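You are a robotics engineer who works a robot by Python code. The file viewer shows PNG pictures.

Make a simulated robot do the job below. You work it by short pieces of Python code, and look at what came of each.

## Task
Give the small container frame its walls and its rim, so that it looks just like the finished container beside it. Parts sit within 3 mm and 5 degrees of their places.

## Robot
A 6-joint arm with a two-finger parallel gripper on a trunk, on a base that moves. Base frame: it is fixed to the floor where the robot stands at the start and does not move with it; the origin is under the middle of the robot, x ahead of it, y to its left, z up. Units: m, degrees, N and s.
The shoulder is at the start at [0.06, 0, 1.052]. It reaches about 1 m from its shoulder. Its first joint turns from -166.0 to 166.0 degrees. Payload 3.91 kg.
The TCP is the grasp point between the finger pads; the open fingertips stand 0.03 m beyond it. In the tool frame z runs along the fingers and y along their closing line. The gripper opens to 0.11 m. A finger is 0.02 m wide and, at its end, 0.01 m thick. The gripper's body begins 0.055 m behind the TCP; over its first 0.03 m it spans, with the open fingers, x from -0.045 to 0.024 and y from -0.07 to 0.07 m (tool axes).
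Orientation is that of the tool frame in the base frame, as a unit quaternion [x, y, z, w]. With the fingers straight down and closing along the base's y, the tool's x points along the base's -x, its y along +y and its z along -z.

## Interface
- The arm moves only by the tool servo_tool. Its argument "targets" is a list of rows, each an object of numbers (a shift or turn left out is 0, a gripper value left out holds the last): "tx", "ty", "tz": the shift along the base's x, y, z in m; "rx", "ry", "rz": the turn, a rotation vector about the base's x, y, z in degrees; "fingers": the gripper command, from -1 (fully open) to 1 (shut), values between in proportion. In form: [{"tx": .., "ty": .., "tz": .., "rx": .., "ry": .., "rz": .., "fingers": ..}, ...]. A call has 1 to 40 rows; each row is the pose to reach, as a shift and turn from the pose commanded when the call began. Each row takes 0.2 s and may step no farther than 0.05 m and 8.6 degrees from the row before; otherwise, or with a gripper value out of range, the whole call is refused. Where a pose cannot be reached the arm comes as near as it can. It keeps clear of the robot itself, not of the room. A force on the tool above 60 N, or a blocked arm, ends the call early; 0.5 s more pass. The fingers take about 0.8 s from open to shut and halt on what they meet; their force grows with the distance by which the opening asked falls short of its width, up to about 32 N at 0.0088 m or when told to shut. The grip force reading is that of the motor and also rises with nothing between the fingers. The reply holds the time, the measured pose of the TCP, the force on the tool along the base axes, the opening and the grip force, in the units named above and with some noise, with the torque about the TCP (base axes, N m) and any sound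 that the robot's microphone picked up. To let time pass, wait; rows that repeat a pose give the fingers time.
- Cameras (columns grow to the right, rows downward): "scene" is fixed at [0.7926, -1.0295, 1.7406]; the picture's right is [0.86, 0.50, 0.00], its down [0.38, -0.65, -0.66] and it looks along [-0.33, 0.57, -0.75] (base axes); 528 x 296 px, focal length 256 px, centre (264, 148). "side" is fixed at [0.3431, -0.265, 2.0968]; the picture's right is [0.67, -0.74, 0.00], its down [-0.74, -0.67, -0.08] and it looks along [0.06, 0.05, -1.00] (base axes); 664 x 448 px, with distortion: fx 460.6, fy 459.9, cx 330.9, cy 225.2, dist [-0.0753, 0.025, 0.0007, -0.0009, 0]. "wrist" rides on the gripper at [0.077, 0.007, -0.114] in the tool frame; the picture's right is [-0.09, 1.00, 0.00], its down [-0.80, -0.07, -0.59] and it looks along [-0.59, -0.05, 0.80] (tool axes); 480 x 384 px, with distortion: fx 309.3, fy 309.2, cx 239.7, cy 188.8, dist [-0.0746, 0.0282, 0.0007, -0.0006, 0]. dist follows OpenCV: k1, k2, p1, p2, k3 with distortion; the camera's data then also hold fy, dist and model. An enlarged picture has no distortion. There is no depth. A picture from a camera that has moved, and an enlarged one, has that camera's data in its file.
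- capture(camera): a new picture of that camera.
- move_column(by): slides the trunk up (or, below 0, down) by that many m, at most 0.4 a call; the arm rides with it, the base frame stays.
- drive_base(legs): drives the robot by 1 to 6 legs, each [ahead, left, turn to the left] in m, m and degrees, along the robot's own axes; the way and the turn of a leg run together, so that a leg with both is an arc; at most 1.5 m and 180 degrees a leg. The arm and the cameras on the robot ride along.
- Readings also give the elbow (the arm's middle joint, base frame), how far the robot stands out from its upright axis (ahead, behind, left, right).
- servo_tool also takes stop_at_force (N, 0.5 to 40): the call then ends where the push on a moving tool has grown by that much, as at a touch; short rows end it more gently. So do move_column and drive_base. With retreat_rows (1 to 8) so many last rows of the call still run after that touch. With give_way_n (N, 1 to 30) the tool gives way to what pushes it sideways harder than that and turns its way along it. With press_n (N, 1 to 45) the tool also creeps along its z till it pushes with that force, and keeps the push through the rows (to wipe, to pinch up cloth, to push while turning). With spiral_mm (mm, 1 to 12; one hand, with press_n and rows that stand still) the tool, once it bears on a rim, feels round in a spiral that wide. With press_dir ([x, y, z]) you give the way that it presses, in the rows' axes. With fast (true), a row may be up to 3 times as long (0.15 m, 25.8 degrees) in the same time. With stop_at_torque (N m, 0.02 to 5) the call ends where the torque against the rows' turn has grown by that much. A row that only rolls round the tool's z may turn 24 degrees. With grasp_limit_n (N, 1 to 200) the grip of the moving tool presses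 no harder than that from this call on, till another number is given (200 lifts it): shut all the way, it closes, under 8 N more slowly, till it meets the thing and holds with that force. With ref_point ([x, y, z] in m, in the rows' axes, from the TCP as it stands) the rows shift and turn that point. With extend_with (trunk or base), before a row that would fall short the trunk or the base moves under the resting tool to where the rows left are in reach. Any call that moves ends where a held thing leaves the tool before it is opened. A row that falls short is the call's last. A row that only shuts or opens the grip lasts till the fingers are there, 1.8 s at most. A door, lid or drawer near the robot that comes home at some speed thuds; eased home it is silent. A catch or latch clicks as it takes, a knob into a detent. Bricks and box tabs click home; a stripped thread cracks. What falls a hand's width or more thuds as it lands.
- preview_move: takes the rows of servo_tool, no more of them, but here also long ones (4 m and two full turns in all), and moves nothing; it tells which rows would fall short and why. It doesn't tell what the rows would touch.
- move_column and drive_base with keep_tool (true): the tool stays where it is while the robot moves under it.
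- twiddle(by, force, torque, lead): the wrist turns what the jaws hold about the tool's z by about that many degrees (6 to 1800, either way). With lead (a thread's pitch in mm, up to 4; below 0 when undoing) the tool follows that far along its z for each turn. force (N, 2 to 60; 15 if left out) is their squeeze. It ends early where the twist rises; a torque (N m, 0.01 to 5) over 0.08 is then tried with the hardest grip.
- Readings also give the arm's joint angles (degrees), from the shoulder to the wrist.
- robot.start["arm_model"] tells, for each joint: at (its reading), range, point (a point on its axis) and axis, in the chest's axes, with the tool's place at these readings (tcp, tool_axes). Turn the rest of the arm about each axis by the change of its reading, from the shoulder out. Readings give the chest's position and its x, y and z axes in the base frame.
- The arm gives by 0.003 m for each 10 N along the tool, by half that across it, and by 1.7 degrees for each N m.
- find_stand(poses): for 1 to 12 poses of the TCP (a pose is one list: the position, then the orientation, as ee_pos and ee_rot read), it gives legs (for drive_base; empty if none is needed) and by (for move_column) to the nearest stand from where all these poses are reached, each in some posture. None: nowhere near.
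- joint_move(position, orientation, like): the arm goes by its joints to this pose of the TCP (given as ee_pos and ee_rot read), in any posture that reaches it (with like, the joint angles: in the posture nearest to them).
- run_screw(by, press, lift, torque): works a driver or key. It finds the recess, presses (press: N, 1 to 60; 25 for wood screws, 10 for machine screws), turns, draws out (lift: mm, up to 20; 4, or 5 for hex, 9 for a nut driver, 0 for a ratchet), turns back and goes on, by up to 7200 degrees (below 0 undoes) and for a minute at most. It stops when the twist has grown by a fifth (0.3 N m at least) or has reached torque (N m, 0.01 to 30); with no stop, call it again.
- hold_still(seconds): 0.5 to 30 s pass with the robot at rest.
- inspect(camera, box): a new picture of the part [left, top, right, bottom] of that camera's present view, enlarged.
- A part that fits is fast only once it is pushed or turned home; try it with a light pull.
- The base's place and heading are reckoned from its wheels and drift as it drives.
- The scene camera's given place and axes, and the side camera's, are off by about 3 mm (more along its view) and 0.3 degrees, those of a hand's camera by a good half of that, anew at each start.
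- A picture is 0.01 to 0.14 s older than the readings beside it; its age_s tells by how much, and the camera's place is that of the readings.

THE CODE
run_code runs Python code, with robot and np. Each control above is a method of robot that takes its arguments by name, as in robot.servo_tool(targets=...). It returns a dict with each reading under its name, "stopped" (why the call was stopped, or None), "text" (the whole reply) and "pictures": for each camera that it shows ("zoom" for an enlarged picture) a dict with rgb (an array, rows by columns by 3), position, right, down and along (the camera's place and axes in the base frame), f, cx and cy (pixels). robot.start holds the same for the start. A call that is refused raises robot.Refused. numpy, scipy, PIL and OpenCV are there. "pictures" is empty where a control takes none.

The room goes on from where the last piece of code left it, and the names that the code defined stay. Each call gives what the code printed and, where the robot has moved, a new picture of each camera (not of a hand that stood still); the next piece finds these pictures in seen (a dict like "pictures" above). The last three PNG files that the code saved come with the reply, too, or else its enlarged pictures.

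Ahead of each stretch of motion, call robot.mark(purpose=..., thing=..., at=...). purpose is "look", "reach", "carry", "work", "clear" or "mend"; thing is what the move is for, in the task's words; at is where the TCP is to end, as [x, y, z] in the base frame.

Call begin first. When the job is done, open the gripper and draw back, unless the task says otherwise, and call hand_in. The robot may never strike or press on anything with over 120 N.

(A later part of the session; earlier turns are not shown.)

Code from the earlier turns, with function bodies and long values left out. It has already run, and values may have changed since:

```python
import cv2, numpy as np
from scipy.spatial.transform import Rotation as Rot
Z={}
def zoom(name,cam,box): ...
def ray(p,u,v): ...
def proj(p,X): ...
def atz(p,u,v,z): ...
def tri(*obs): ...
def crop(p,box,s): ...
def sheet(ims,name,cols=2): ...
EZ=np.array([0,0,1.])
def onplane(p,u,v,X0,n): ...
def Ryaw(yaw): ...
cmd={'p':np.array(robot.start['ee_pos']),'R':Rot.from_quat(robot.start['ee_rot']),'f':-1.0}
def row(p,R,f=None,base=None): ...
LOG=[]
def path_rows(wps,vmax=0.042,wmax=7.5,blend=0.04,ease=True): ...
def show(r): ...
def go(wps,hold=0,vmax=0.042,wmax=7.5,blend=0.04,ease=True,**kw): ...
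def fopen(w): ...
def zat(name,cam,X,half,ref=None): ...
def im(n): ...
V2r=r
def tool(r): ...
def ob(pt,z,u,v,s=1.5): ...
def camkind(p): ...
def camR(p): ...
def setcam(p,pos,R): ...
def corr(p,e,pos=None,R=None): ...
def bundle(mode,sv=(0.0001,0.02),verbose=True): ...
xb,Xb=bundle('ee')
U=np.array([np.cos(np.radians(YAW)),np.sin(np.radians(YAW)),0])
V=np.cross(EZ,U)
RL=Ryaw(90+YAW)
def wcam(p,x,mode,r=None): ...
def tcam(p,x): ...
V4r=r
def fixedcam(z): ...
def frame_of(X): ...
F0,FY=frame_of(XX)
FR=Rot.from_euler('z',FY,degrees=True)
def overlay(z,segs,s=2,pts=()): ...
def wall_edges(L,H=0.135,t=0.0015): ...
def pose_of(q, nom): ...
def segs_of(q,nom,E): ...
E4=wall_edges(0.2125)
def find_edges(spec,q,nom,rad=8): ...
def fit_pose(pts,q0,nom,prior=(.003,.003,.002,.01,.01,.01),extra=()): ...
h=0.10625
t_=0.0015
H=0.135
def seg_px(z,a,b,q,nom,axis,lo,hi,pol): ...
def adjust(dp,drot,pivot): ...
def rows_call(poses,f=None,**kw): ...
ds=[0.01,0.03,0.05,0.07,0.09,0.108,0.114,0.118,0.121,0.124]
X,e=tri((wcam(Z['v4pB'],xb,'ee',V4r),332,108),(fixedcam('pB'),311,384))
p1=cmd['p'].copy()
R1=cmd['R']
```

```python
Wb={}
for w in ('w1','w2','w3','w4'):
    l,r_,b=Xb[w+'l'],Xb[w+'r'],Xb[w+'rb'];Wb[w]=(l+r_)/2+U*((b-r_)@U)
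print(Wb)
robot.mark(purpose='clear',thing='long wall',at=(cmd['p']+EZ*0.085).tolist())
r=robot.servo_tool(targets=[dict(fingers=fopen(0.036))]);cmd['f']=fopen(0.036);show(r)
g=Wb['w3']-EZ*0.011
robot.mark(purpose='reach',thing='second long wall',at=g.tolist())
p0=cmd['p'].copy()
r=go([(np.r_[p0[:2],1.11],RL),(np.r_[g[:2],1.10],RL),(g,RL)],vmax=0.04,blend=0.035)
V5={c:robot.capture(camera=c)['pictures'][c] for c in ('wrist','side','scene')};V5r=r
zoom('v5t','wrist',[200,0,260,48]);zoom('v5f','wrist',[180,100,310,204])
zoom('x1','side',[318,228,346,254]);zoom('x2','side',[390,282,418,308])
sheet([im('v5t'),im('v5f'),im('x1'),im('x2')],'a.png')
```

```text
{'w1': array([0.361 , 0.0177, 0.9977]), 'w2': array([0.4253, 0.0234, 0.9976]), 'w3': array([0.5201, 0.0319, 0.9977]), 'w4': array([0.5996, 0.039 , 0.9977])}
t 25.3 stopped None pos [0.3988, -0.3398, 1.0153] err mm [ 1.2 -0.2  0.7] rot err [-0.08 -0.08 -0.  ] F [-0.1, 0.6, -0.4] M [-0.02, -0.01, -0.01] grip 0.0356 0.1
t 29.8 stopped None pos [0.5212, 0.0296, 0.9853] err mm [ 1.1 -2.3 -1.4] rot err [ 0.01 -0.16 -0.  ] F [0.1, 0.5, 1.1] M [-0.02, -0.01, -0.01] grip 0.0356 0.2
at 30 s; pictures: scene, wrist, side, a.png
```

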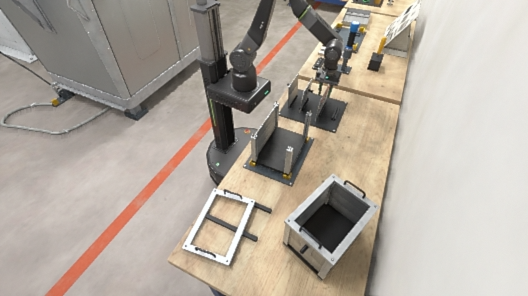

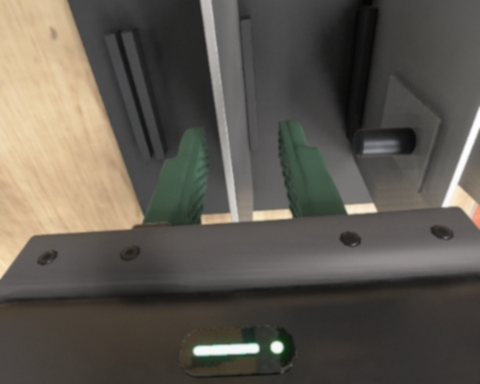

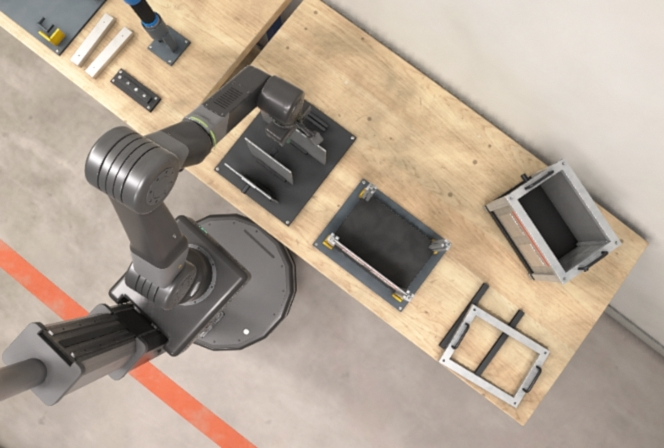

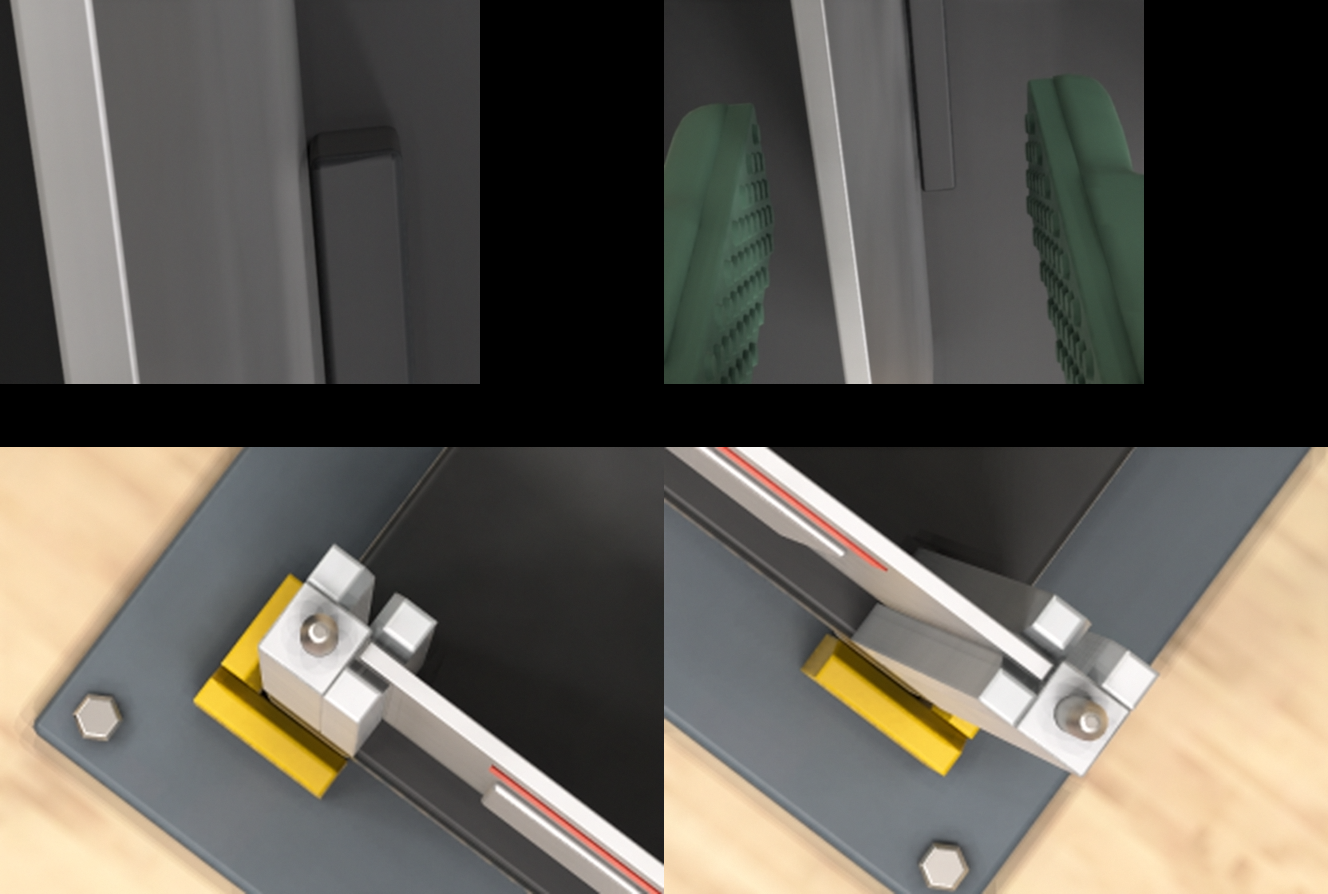

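```python
for z,u,v in (('v5t',54,0),('v5f',858-664,383)):
    print(atz(tcam(Z[z],xb),u,v,-0.0115))
print('bottom edge',atz(tcam(Z['v5t'],xb),303,120,0.124))
r=robot.servo_tool(targets=[dict(fingers=1.0)]);cmd['f']=1.0;show(r);G3r=r
print(r['text'])
zoom('g3sd','side',[306,140,346,168]);zoom('g3sc','scene',[308,74,352,104]);zoom('g3sb','scene',[308,98,348,130])
sheet([im(k) for k in ('g3sd','g3sc','g3sb')],'a.png',2)
```

```text
[ 0.0685 -0.0053 -0.0115]
[-0.0074 -0.0054 -0.0115]
bottom edge [0.0485 0.0019 0.124 ]
t 30.6 stopped None pos [0.521, 0.0296, 0.9858] err mm [ 0.9 -2.3 -0.9] rot err [ 0.01 -0.16 -0.  ] F [-0.2, -0.4, 0.5] M [0.02, 0.04, 0.0] grip 0.0028 32.3
time_s: 30.6
ee_pos: [0.521, 0.0296, 0.9858]
ee_rot: [0.738, -0.675, 0.001, -0.001]
wrist_force: [-0.2, -0.4, 0.5]
mean force: [0.19, 0.19, 0.08]
moment: [0.02, 0.04, 0.0]
grip_width: 0.0028
finger_force: 32.3
joint angles: [-11.8, 32.7, 0.0, 92.7, 0.0, 54.4, -83.3]
elbow: [0.2452, 0.0396, 1.4394]
joints allow a turn about the tool's z of: [250.0, -90.0]
trunk travel left (down, up): [-0.467, 0.073]
robot x, y, heading: [0.0018, -0.004, -0.1]
stands out: [0.578, 0.28, 0.28, 0.28]
chest position: [-0.0, 0.0015, 1.0522]
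chest axes: [[1.0, 0.0, -0.001], [0.0, 1.0, -0.0002], [0.001, 0.0002, 1.0]]
at 31 s; pictures: scene, wrist, side, a.png
```

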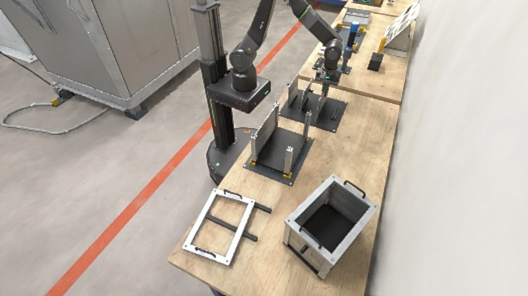

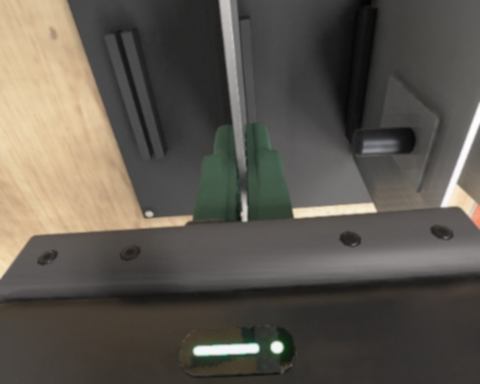

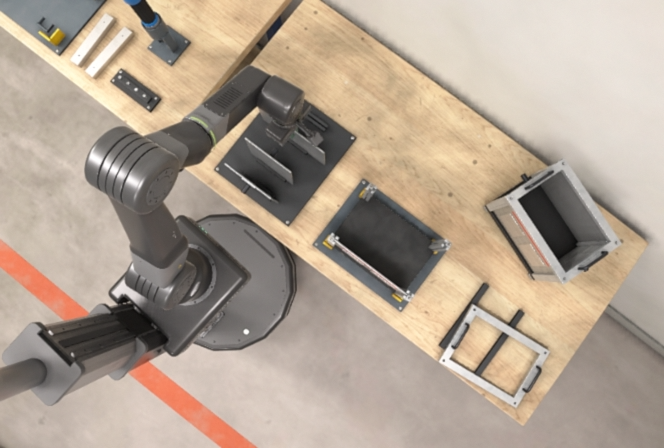

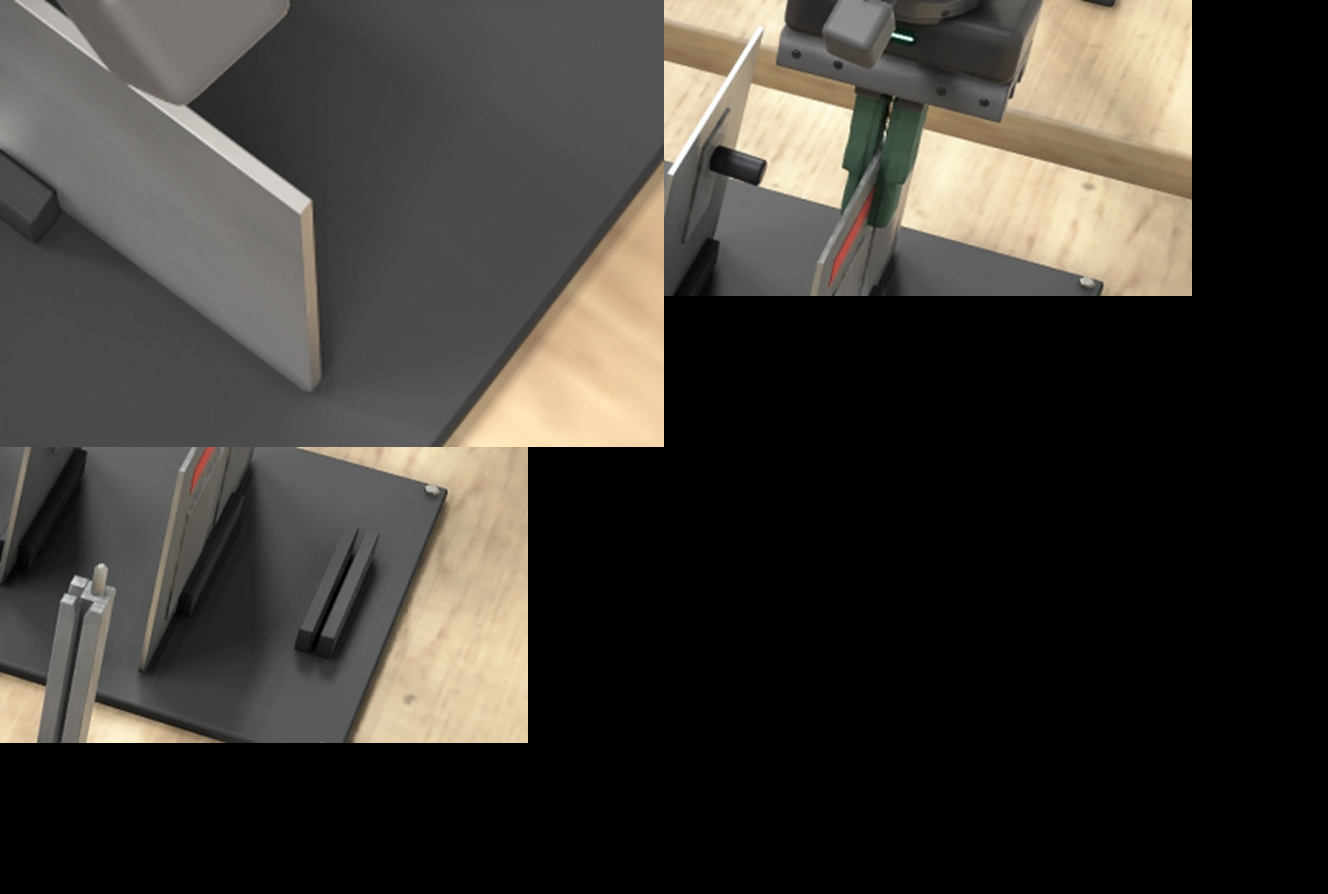

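```python
def inhand(r,w):
    p,R=tool(r);return R.inv().apply(Wb[w]-EZ*0.135-p)
b3=inhand(G3r,'w3');print(b3)
t=F0+U*0.075+EZ*0.008-RL.apply(b3*np.array([1,0,1]))-V*0.0005;print(t)
robot.mark(purpose='carry',thing='second long wall',at=(t-EZ*0.146).tolist())
p0=cmd['p'].copy()
r=go([(np.r_[p0[:2],1.075],RL),(np.r_[p0[:2]-V[:2]*0.03,1.195],RL),(np.r_[t[:2],1.205],RL),(t,RL)],vmax=0.04,blend=0.035)
V6={c:robot.capture(camera=c)['pictures'][c] for c in ('wrist','side','scene')};V6r=r
print('ee rel',FR.inv().apply(np.array(r['ee_pos'])-F0))
nom=((0.075,0,0),90);q=np.array([0,0,0.008,0,0,0.])
def cornerzooms(pre,q,nom,L,half=(9,14)):
    p,R=pose_of(q,nom);names=[]
    for cam,hf in zip(('scene','side'),half):
        ref=robot.start['pictures'][cam]
        for i,(x,z) in enumerate(((-1,0),(1,0),(-1,1),(1,1))):
            n=f'{pre}{cam[:2]}{i}';X=p+R.apply([x*L/2,0,z*0.135]);u,v=proj(ref,X)[0]
            zoom(n,cam,[int(round(u-hf)),int(round(v-hf*0.85)),int(round(u+hf)),int(round(v+hf*0.85))]);names.append(n)
    return names
n6=cornerzooms('v6',q,nom,0.2125)
sheet([overlay(z,segs_of(q,nom,E4),1) for z in n6[:4]],'a.png',2);sheet([overlay(z,segs_of(q,nom,E4),1) for z in n6[4:]],'b.png',2)
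```

```text
[-0.0023  0.001   0.1231]
[ 0.5475 -0.3296  1.158 ]
t 35.1 stopped None pos [0.5489, -0.3296, 1.1559] err mm [ 1.4 -0.  -2.1] rot err [ 0.01 -0.16 -0.  ] F [0.5, 0.0, -2.5] M [0.0, 0.01, -0.02] grip 0.0029 32.6
ee rel [ 0.0764 -0.003   0.1291]
at 35 s; pictures: scene, wrist, side, a.png, b.png
```

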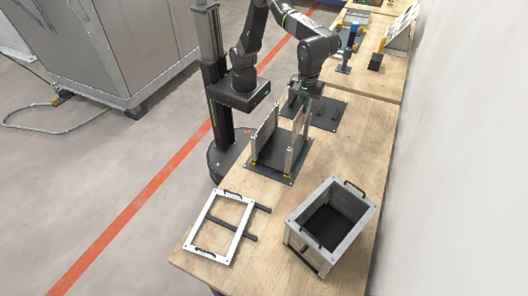

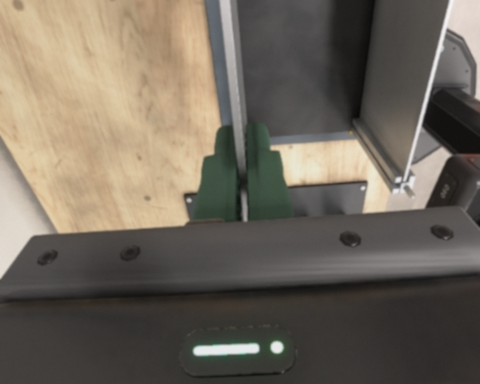

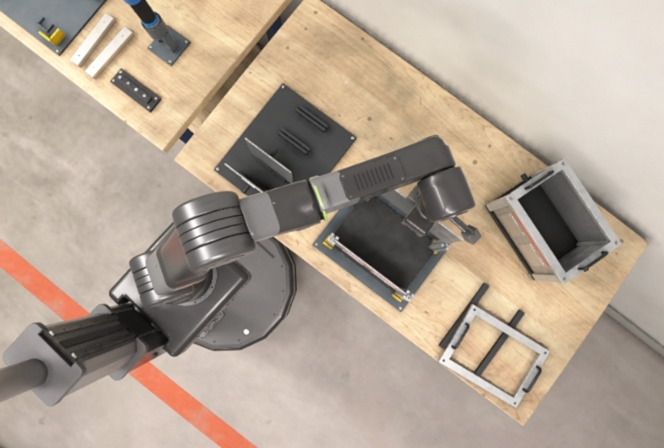

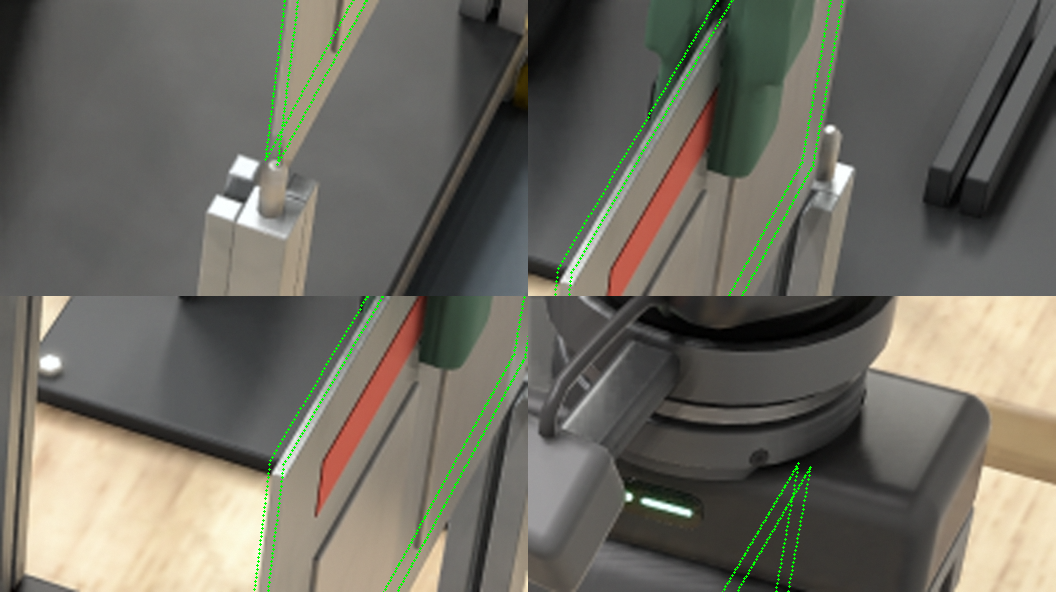

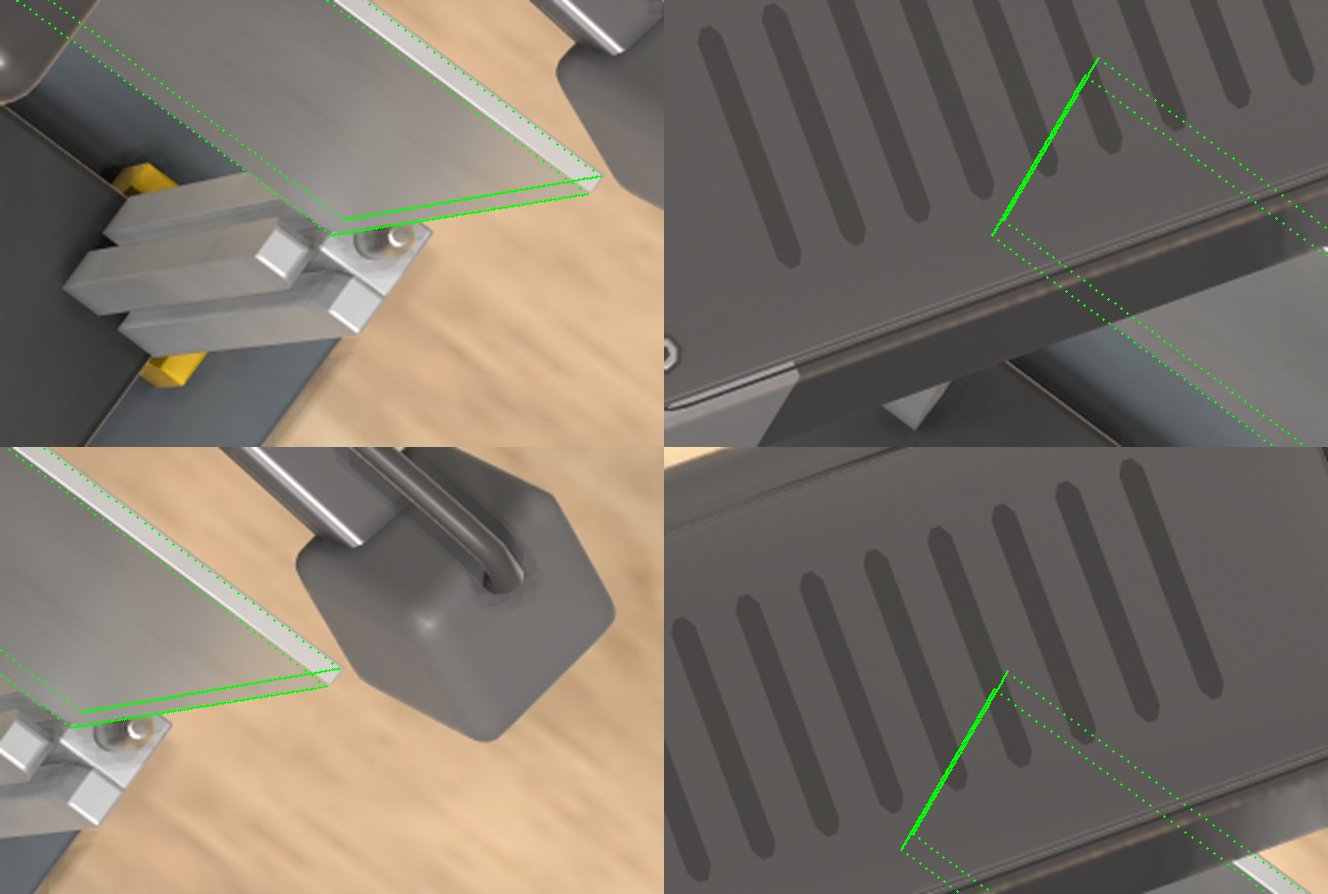

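```python
spec=[seg_px('v6si0',(-h,t_,H),(h,t_,H),q,nom,0,350,570,1),('v6si0',(-h,t_,0.065),(-h,t_,0.13),0),seg_px('v6si0',(-h,t_,0),(h,t_,0),q,nom,0,80,220,1),
seg_px('v6si1',(-h,t_,0),(h,t_,0),q,nom,0,470,590,1),
('v6sc0',(-h,t_,0.006),(-h,t_,0.05),1),seg_px('v6sc0',(-h,-t_,0),(h,-t_,0),q,nom,1,10,150,-1),seg_px('v6sc1',(h,-t_,0),(h,-t_,H),q,nom,1,10,120,-1),seg_px('v6sc2',(-h,t_,H),(h,t_,H),q,nom,1,20,160,1)]
pts=find_edges(spec,q,nom,14)
ex=[('v6si0',(-h,t_,H),(591,192)),('v6si0',(-h,-t_,H),(603,174)),('v6sc2',(-h,-t_,H),(284,476-296))]
q1=fit_pose(pts,q,nom,extra=ex);q1n=fit_pose(pts,q,nom)
sheet([overlay(z,segs_of(q1,nom,E4),1,[o[3] for o in pts if o[0]==z]) for z in ('v6si0','v6si1','v6sc0','v6sc1','v6sc2')],'a.png',2)
```

```text
offset mm (u,v,z) [ 1.05 -1.34  4.65] turn deg [-0.28 -0.03 -0.  ] sd [0.14 0.51 0.43] [0.24 0.07 0.05] rms 1.67 88
offset mm (u,v,z) [ 1.07 -1.31  4.31] turn deg [-0.31 -0.03 -0.01] sd [0.14 0.54 0.52] [0.31 0.07 0.05] rms 1.7 88
at 35 s; pictures: a.png
```

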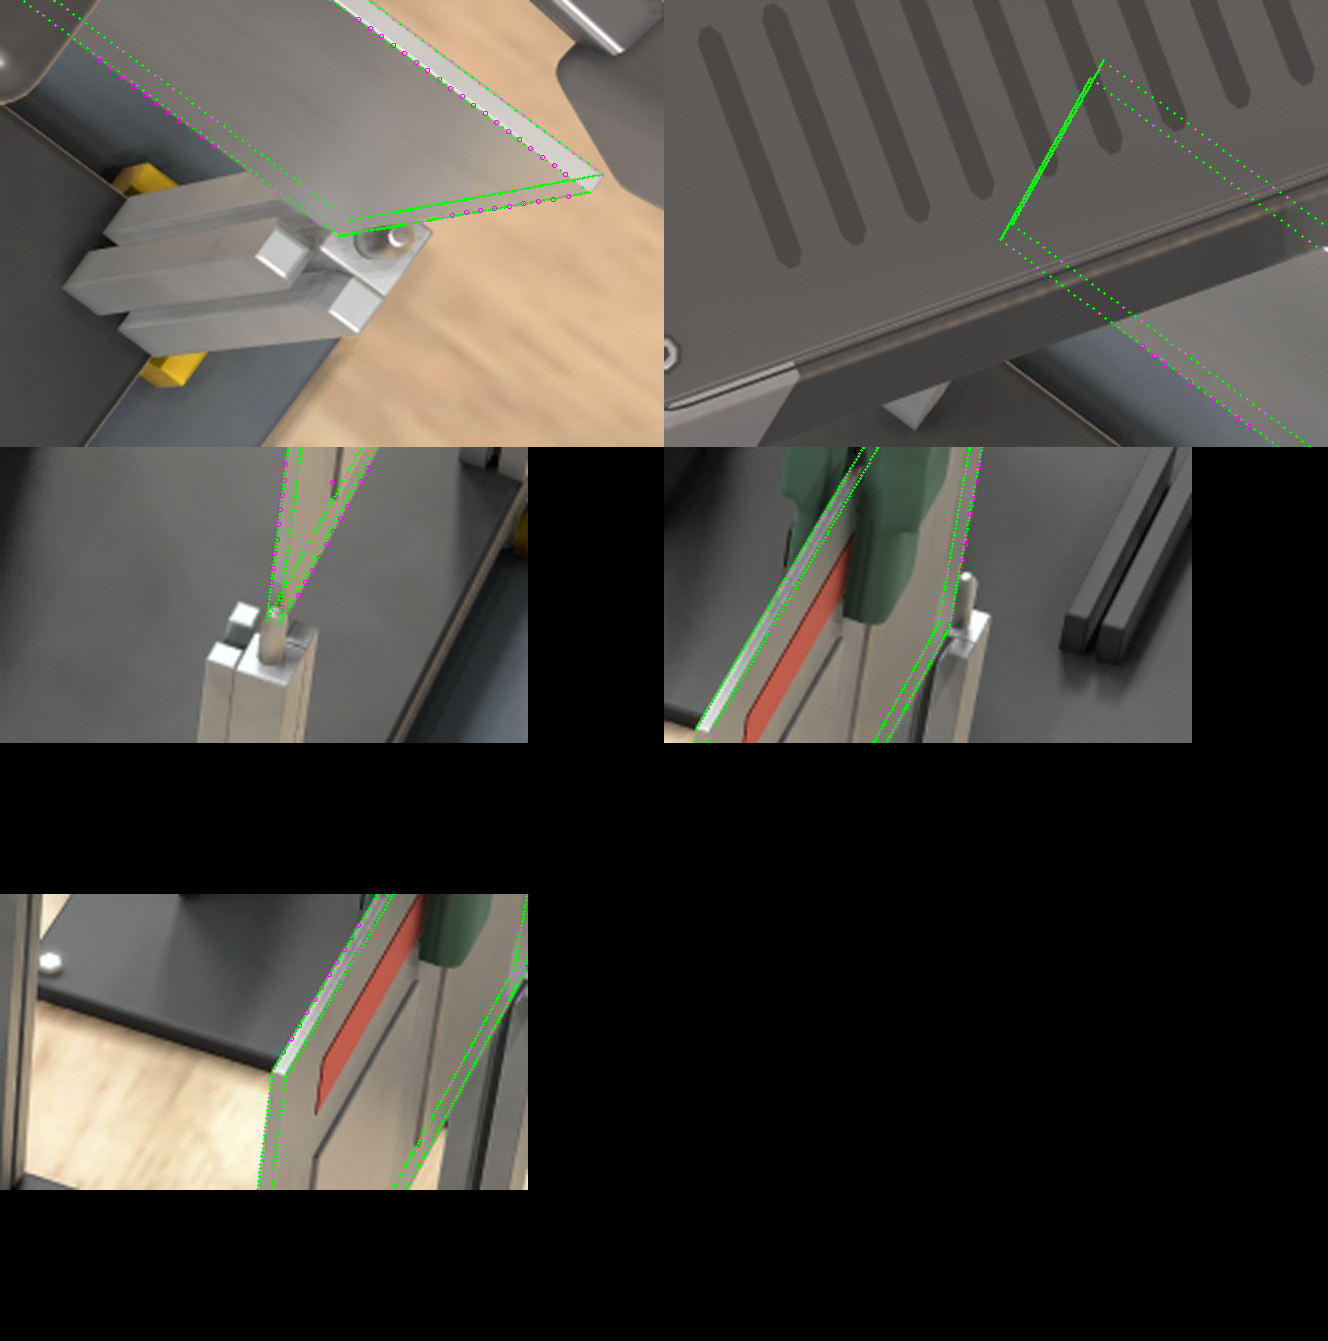

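```python
p1,R1=adjust([-0.001,0.0011,0],[0.1,0.0,0],cmd['p']-EZ*0.125)
r=rows_call([(p1-EZ*d,R1) for d in (0.0005,0.002,0.005,0.009,0.014,0.02)],stop_at_force=3.5)
def chk(names):
    for n in names:
        p=Z[n];cam=camkind(p);ref=robot.start['pictures'][cam]
        o,d=ray(p,p['rgb'].shape[1]/2,p['rgb'].shape[0]/2);u,v=proj(ref,o+d)[0];hf=9 if cam=='scene' else 14
        zoom('x'+n,cam,[int(round(u-hf)),int(round(v-hf*0.85)),int(round(u+hf)),int(round(v+hf*0.85))])
    sheet([im('x'+n) for n in names],'a.png')
chk(['v6si0','v6sc0','v6sc1'])
```

```text
t 36.8 stopped None pos [0.5467, -0.3272, 1.1382] err mm [0.3 1.6 0.2] rot err [-0.09 -0.17 -0.  ] F [0.6, 0.4, -2.1] M [-0.03, 0.03, -0.01] grip 0.0029 32.1
  ee rel frame [ 74.4  -0.5 111.4]
at 37 s; pictures: scene, wrist, side, a.png
```

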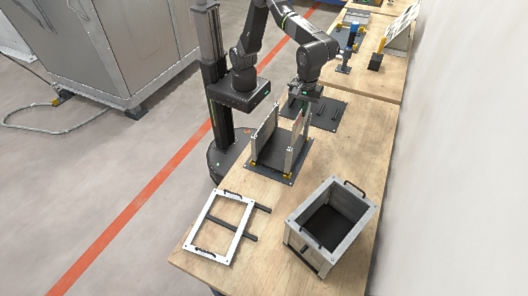

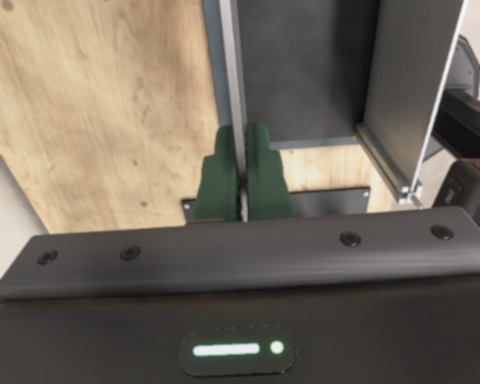

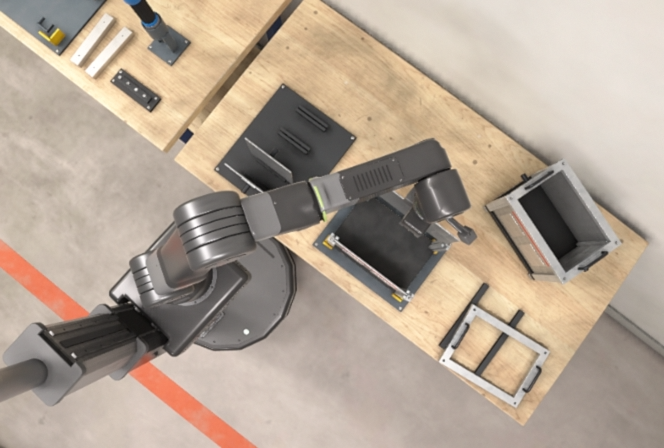

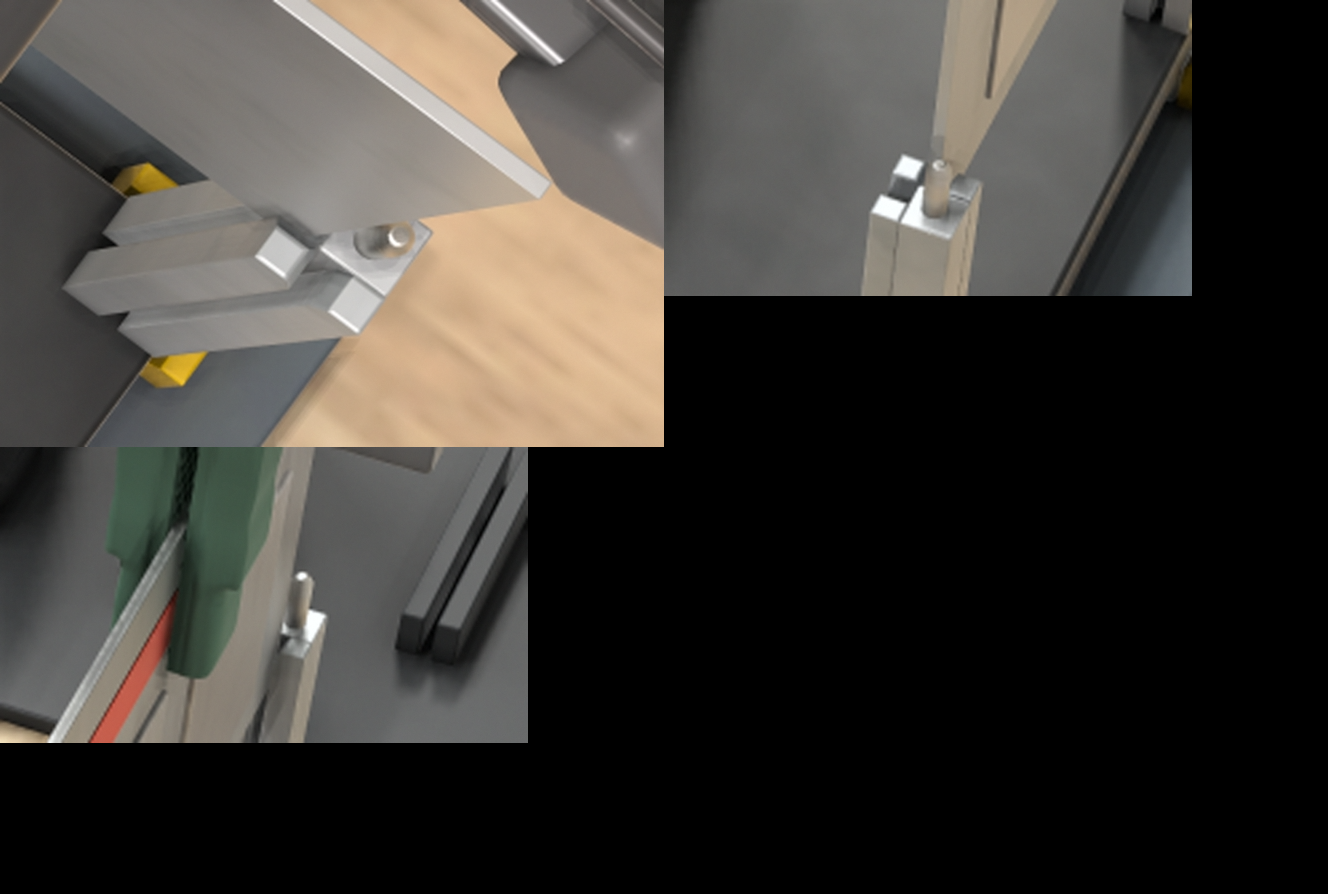

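```python
p1=cmd['p']-V*0.0004+U*0.0002;R1=cmd['R']
ds=[0.01,0.03,0.05,0.07,0.09,0.11,0.117,0.121,0.123,0.125,0.127,0.129]
r=rows_call([(p1-EZ*d,R1) for d in ds],stop_at_force=5)
chk(['v6si0','v6sc0','v6sc1'])
```

```text
time_s: 42.5
ee_pos: [0.5483, -0.3293, 1.0151]
ee_rot: [0.738, -0.675, 0.0, -0.001]
wrist_force: [0.5, 2.2, -2.5]
moment: [0.0, 0.0, 0.05]
grip_width: 0.0029
finger_force: 32.4
joint angles: [27.7, 44.2, 0.0, 66.4, 0.1, 69.3, -123.0]
elbow: [0.2934, -0.1224, 1.3959]
joints allow a turn about the tool's z of: [290.0, -50.0]
trunk travel left (down, up): [-0.467, 0.073]
robot x, y, heading: [0.0018, -0.004, -0.1]
stands out: [0.63, 0.28, 0.28, 0.433]
chest position: [0.0015, -0.0013, 1.0524]
chest axes: [[1.0, 0.0, -0.0015], [0.0, 1.0, 0.0009], [0.0015, -0.0009, 1.0]]
stopped in row 10: the force on the tool changed by as much as was asked; the commanded pose now lies on the row's line, as far along as the tool got
t 42.5 stopped stopped in row 10: the force on the tool changed by as much as was asked; the commanded pose now lies on the row's line, as far along as the tool got pos [0.5483, -0.3293, 1.0151] err mm [0. 0. 0.] rot err [0. 0. 0.] F [0.5, 2.2, -2.5] M [0.0, 0.0, 0.05] grip 0.0029 32.4
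  ee rel frame [ 75.8  -2.7 -11.7]
at 42 s; pictures: scene, wrist, side, a.png
```

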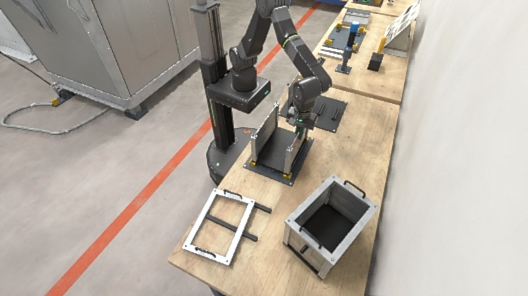

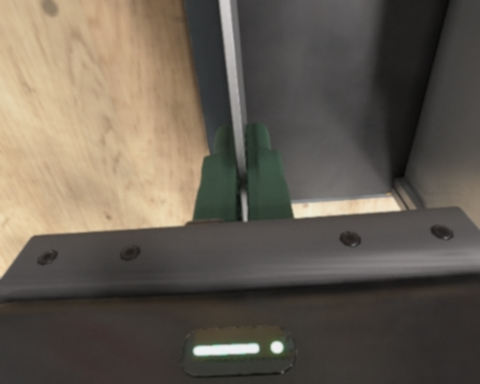

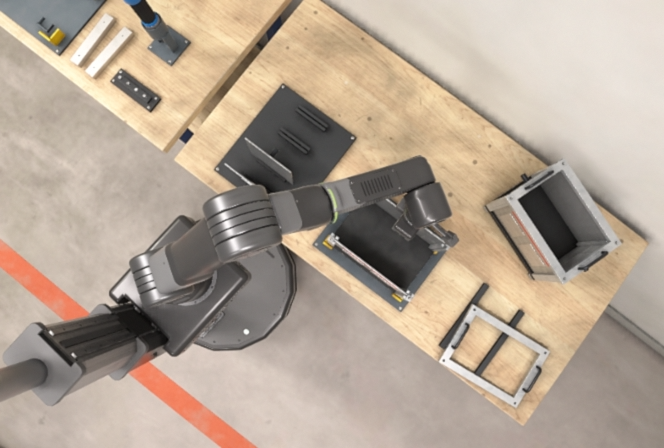

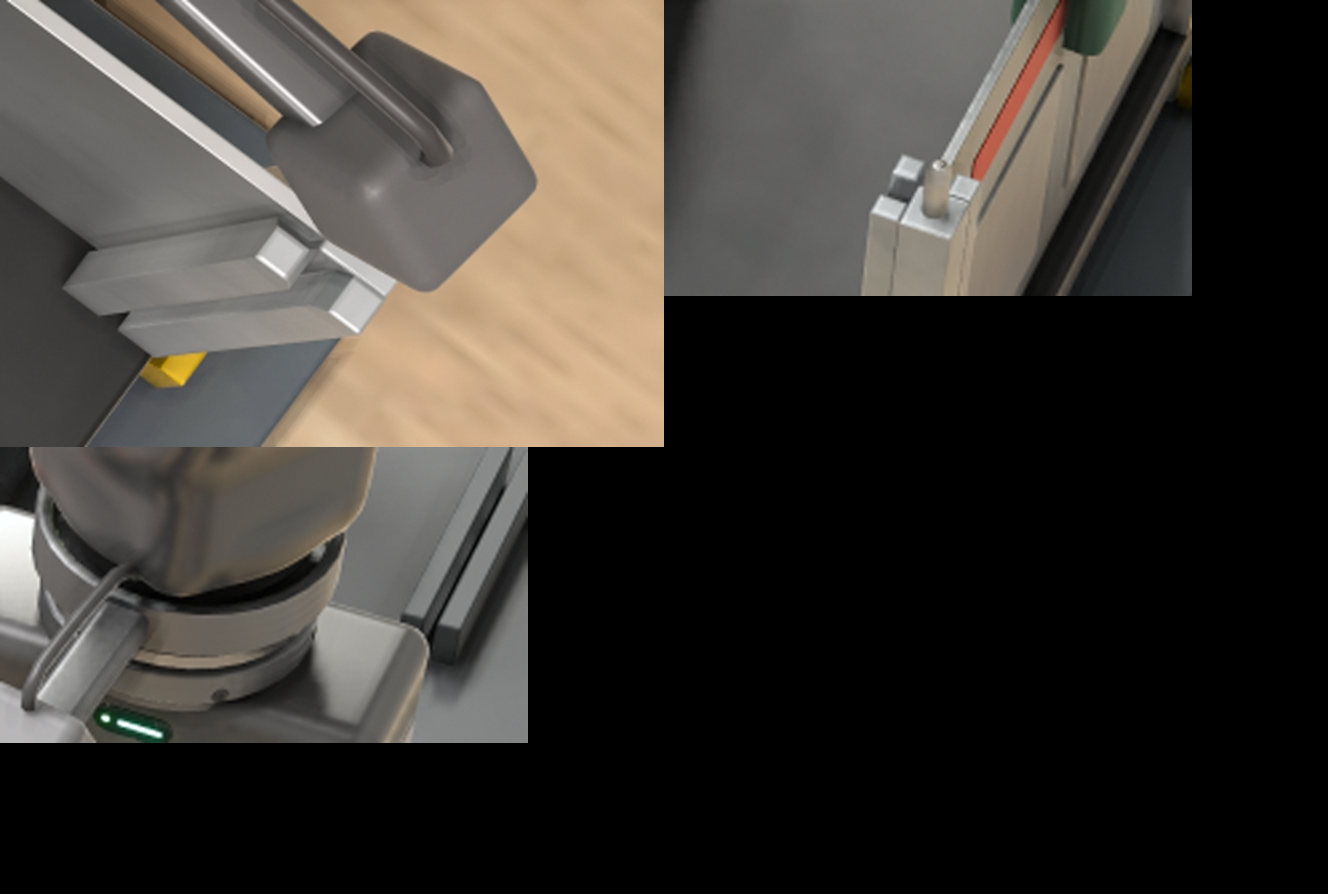

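```python
top=Xb['w2r'];up=(Xb['w2r']-Xb['w2rb']);up-=V*(up@V);up/=np.linalg.norm(up);n=np.cross(V,up);print(n)
c=wcam(Z['v2k'],xb,'ee',V2r)
for nm,(u,v),off in (('plate top at wall',(357,128),0.0015),('plate top outer',(335,128),0.0035),('knob tip',(97,213),0.03)):
    X=onplane(c,u,v,top+n*off,n);print(nm,round((X-top)@up*1000,1),round((X-top)@V*1000,1))
c=fixedcam('c1')
for u,v in ((357,137),(330,178),(309,281)):
    X=onplane(c,u,v,top+n*0.0025,n);print('scene plate',round((X-top)@up*1000,1),round((X-top)@V*1000,1))
X,e=tri((fixedcam('w2k'),356,629-447),(fixedcam('c1'),391,206),(wcam(Z['v2k'],xb,'ee',V2r),97,213));print('knob',(X-top)@up,(X-top)@V,(X-top)@n,e)
zoom('x1','scene',[296,82,316,100]);zoom('x2','side',[232,172,258,198]);sheet([im('x1'),im('x2')],'a.png')
```

```text
[ 0.9944  0.0889 -0.0579]
plate top at wall -18.6 52.5
plate top outer -22.3 54.2
knob tip -49.6 79.0
scene plate -18.4 93.1
scene plate -15.6 51.7
scene plate -81.0 57.2
knob -0.034064273024597566 0.07098982811895502 0.031134500664951808 [0.0004027394012847514, 0.0005892379756168237, 0.00044448601608064047]
at 42 s; pictures: a.png
```

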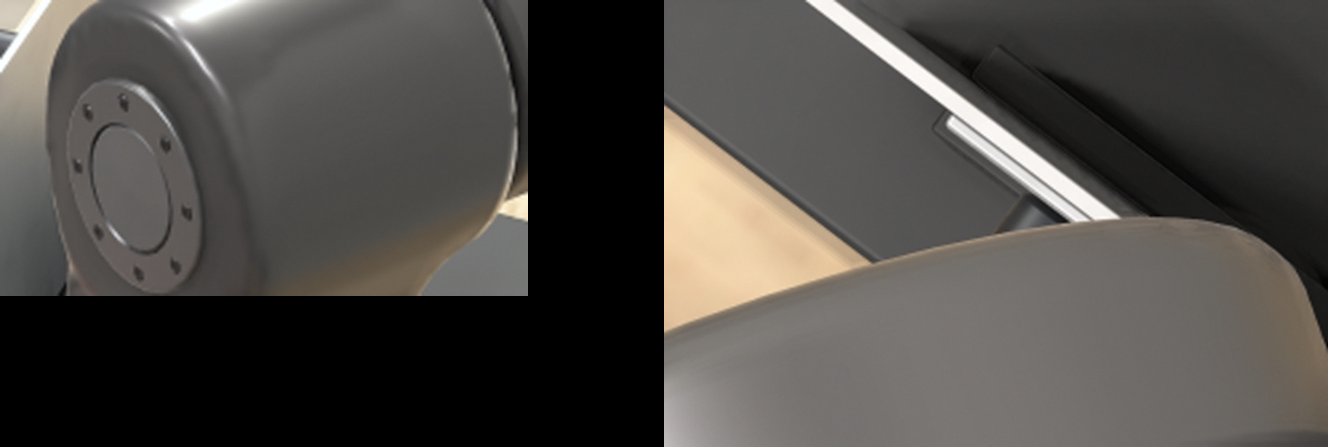

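```python
robot.mark(purpose='clear',thing='second long wall',at=(cmd['p']+EZ*0.085).tolist())
r=robot.servo_tool(targets=[dict(fingers=fopen(0.036))]);cmd['f']=fopen(0.036);show(r)
g=Wb['w2'].copy();g[2]=1.013
robot.mark(purpose='reach',thing='short wall',at=g.tolist())
p0=cmd['p'].copy()
r=go([(np.r_[p0[:2],1.11],RL),(np.r_[g[:2],1.10],RL),(g,RL)],vmax=0.04,blend=0.035)
V7={c:robot.capture(camera=c)['pictures'][c] for c in ('wrist','side','scene')};V7r=r
zoom('v7t','wrist',[140,0,300,128]);zoom('v7f','wrist',[170,100,300,204]);zat('v7sc','scene',g-EZ*0.02,14,V7['scene'])
zoom('x1','side',[355,178,383,204]);zoom('x2','side',[426,234,454,260])
sheet([im('v7t'),im('v7f'),im('v7sc'),im('x1'),im('x2')],'a.png')
```

```text
t 43.0 stopped None pos [0.5478, -0.3299, 1.0167] err mm [-0.5 -0.6  1.6] rot err [0. 0. 0.] F [-0.1, 0.4, -0.9] M [0.01, -0.01, 0.01] grip 0.036 0.2
t 46.8 stopped None pos [0.4237, 0.0231, 1.0167] err mm [-1.6 -0.3  3.7] rot err [ 0.08 -0.08 -0.  ] F [-0.2, 0.1, -0.1] M [0.0, 0.0, -0.03] grip 0.036 0.0
at 47 s; pictures: scene, wrist, side, a.png
```

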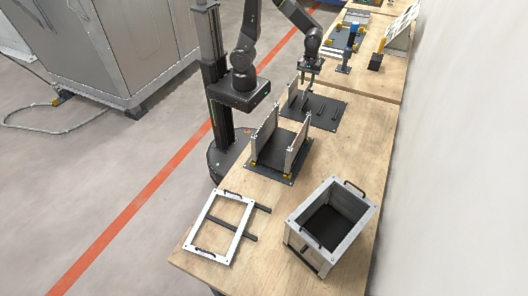

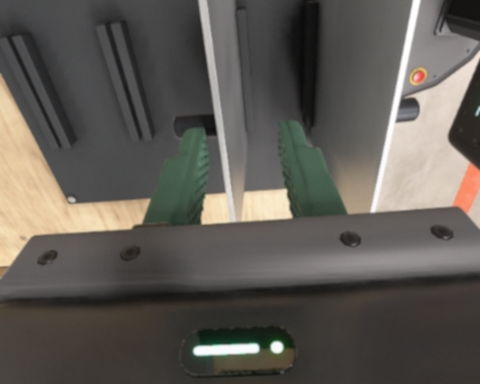

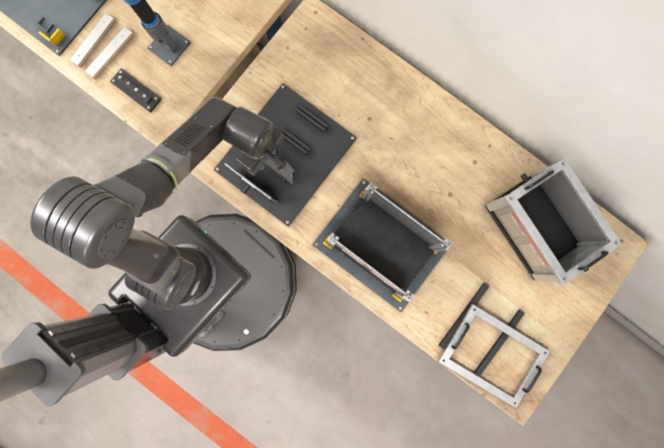

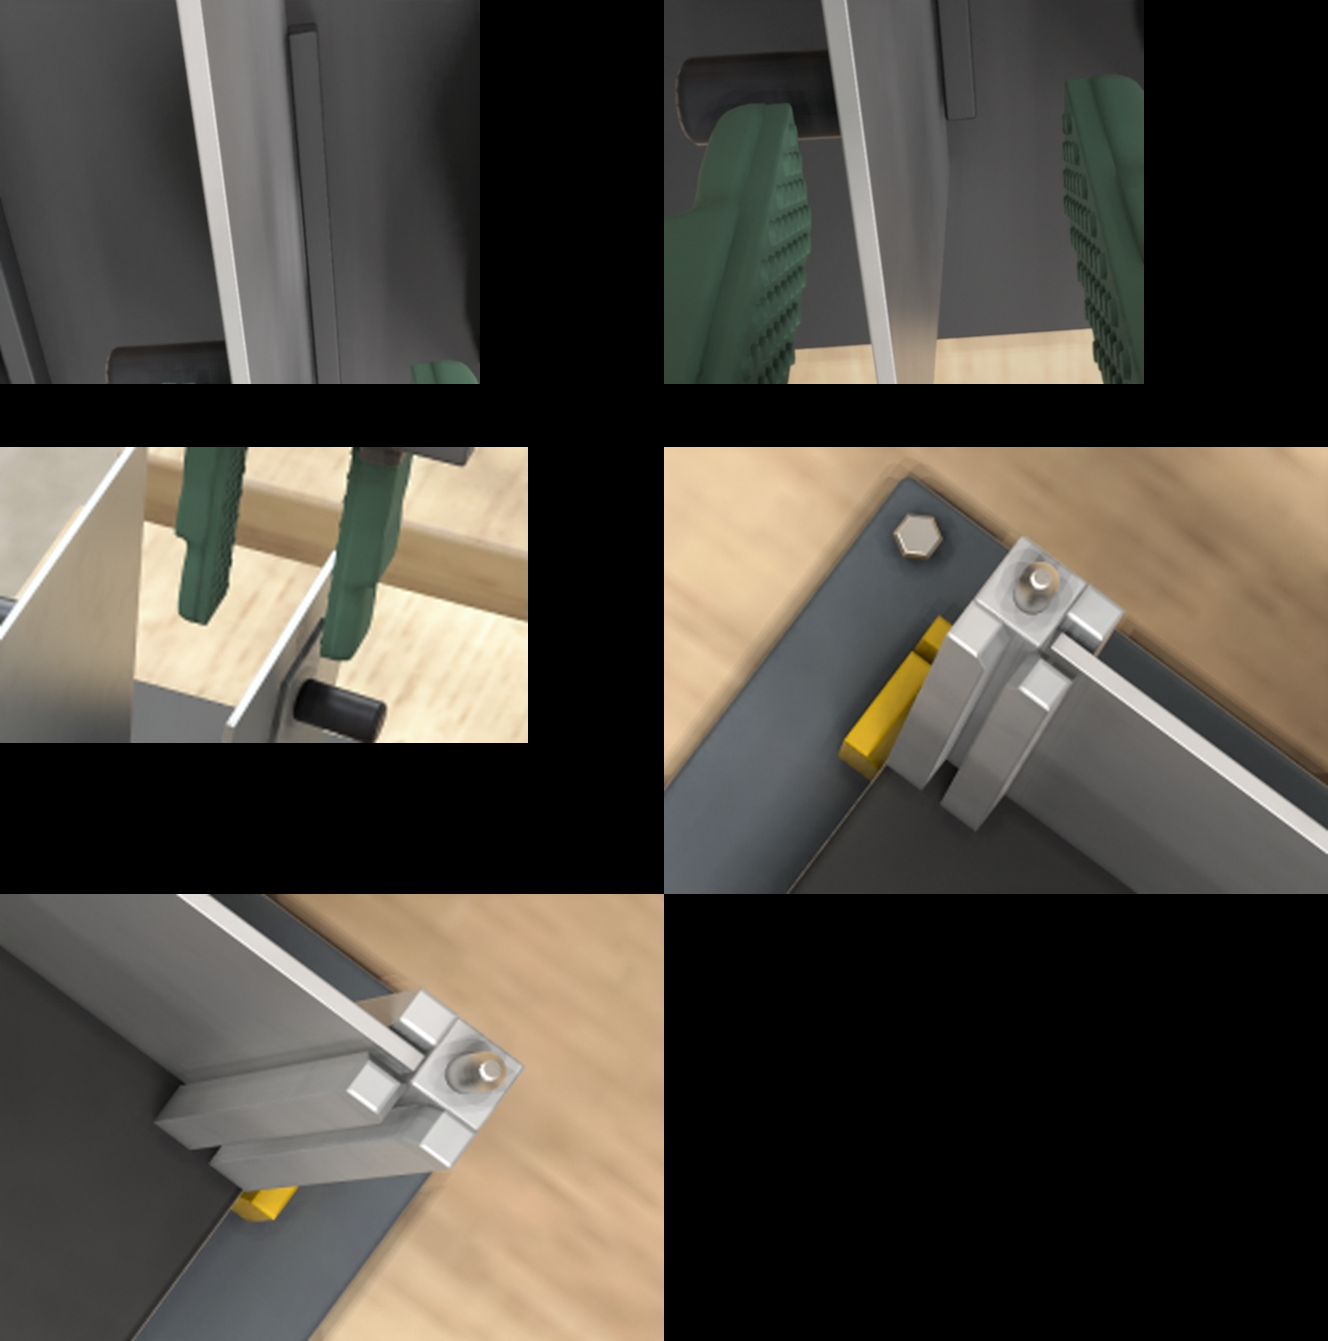

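```python
p,R=tool(V7r);c=fixedcam('v7sc')
for u,v in ((207,178),(322,210)):
    X=onplane(c,u,v,p-V*0.0095,V);print('tip',X,'depth',Xb['w2r'][2]-X[2],'u rel wall foot',(X-Wb['w2'])@U)
for z,u,v in (('v7t',189,0),('v7f',886-664,383)):
    print(atz(tcam(Z[z],xb),u,v,0.0205))
print('bottom edge',atz(tcam(Z['v7t'],xb),286,10,0.155))
print('lean',(Xb['w2r']-Xb['w2rb'])@U)
```

```text
tip [0.406  0.012  0.9874] depth 0.010267306751370664 u rel wall foot -0.020217718987278106
tip [0.4439 0.0154 0.987 ] depth 0.010644502653498922 u rel wall foot 0.017846203989917656
[ 0.0667 -0.0097  0.0205]
[-0.0332 -0.0099  0.0205]
bottom edge [0.0537 0.0003 0.155 ]
lean 0.007807292394174344
at 47 s; pictures: none, as the robot has not moved
```

```python
p1=cmd['p']+U*0.0014-EZ*0.003
r=robot.servo_tool(targets=[row(p1,RL,fopen(0.028)),row(p1,RL,1.0)]);cmd.update(p=p1,f=1.0);show(r);G2r=r
print(r['text'])
zat('g2sc','scene',g-EZ*0.02,14,V7['scene']);zoom('g2sd','side',[272,161,312,189]);zoom('g2w','wrist',[160,0,320,230])
sheet([im(k) for k in ('g2sc','g2sd','g2w')],'a.png',2)
```

```text
t 48.2 stopped None pos [0.4252, 0.0242, 1.0121] err mm [-1.5  0.7  2.1] rot err [ 0.08  0.08 -0.  ] F [0.2, 1.5, -0.4] M [-0.05, 0.0, -0.02] grip 0.0025 32.3
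time_s: 48.2
ee_pos: [0.4252, 0.0242, 1.0121]
ee_rot: [0.738, -0.675, -0.001, 0.0]
wrist_force: [0.2, 1.5, -0.4]
moment: [-0.05, 0.0, -0.02]
grip_width: 0.0025
finger_force: 32.3
joint angles: [-13.9, 20.2, 0.0, 106.6, 0.1, 53.2, -81.3]
elbow: [0.1566, 0.0243, 1.4733]
joints allow a turn about the tool's z of: [250.0, -90.0]
trunk travel left (down, up): [-0.467, 0.073]
robot x, y, heading: [0.0018, -0.004, -0.1]
stands out: [0.483, 0.28, 0.28, 0.28]
chest position: [-0.0001, 0.0006, 1.052]
chest axes: [[1.0, 0.0001, -0.0005], [-0.0001, 1.0, -0.0003], [0.0005, 0.0003, 1.0]]
at 48 s; pictures: scene, wrist, side, a.png
```

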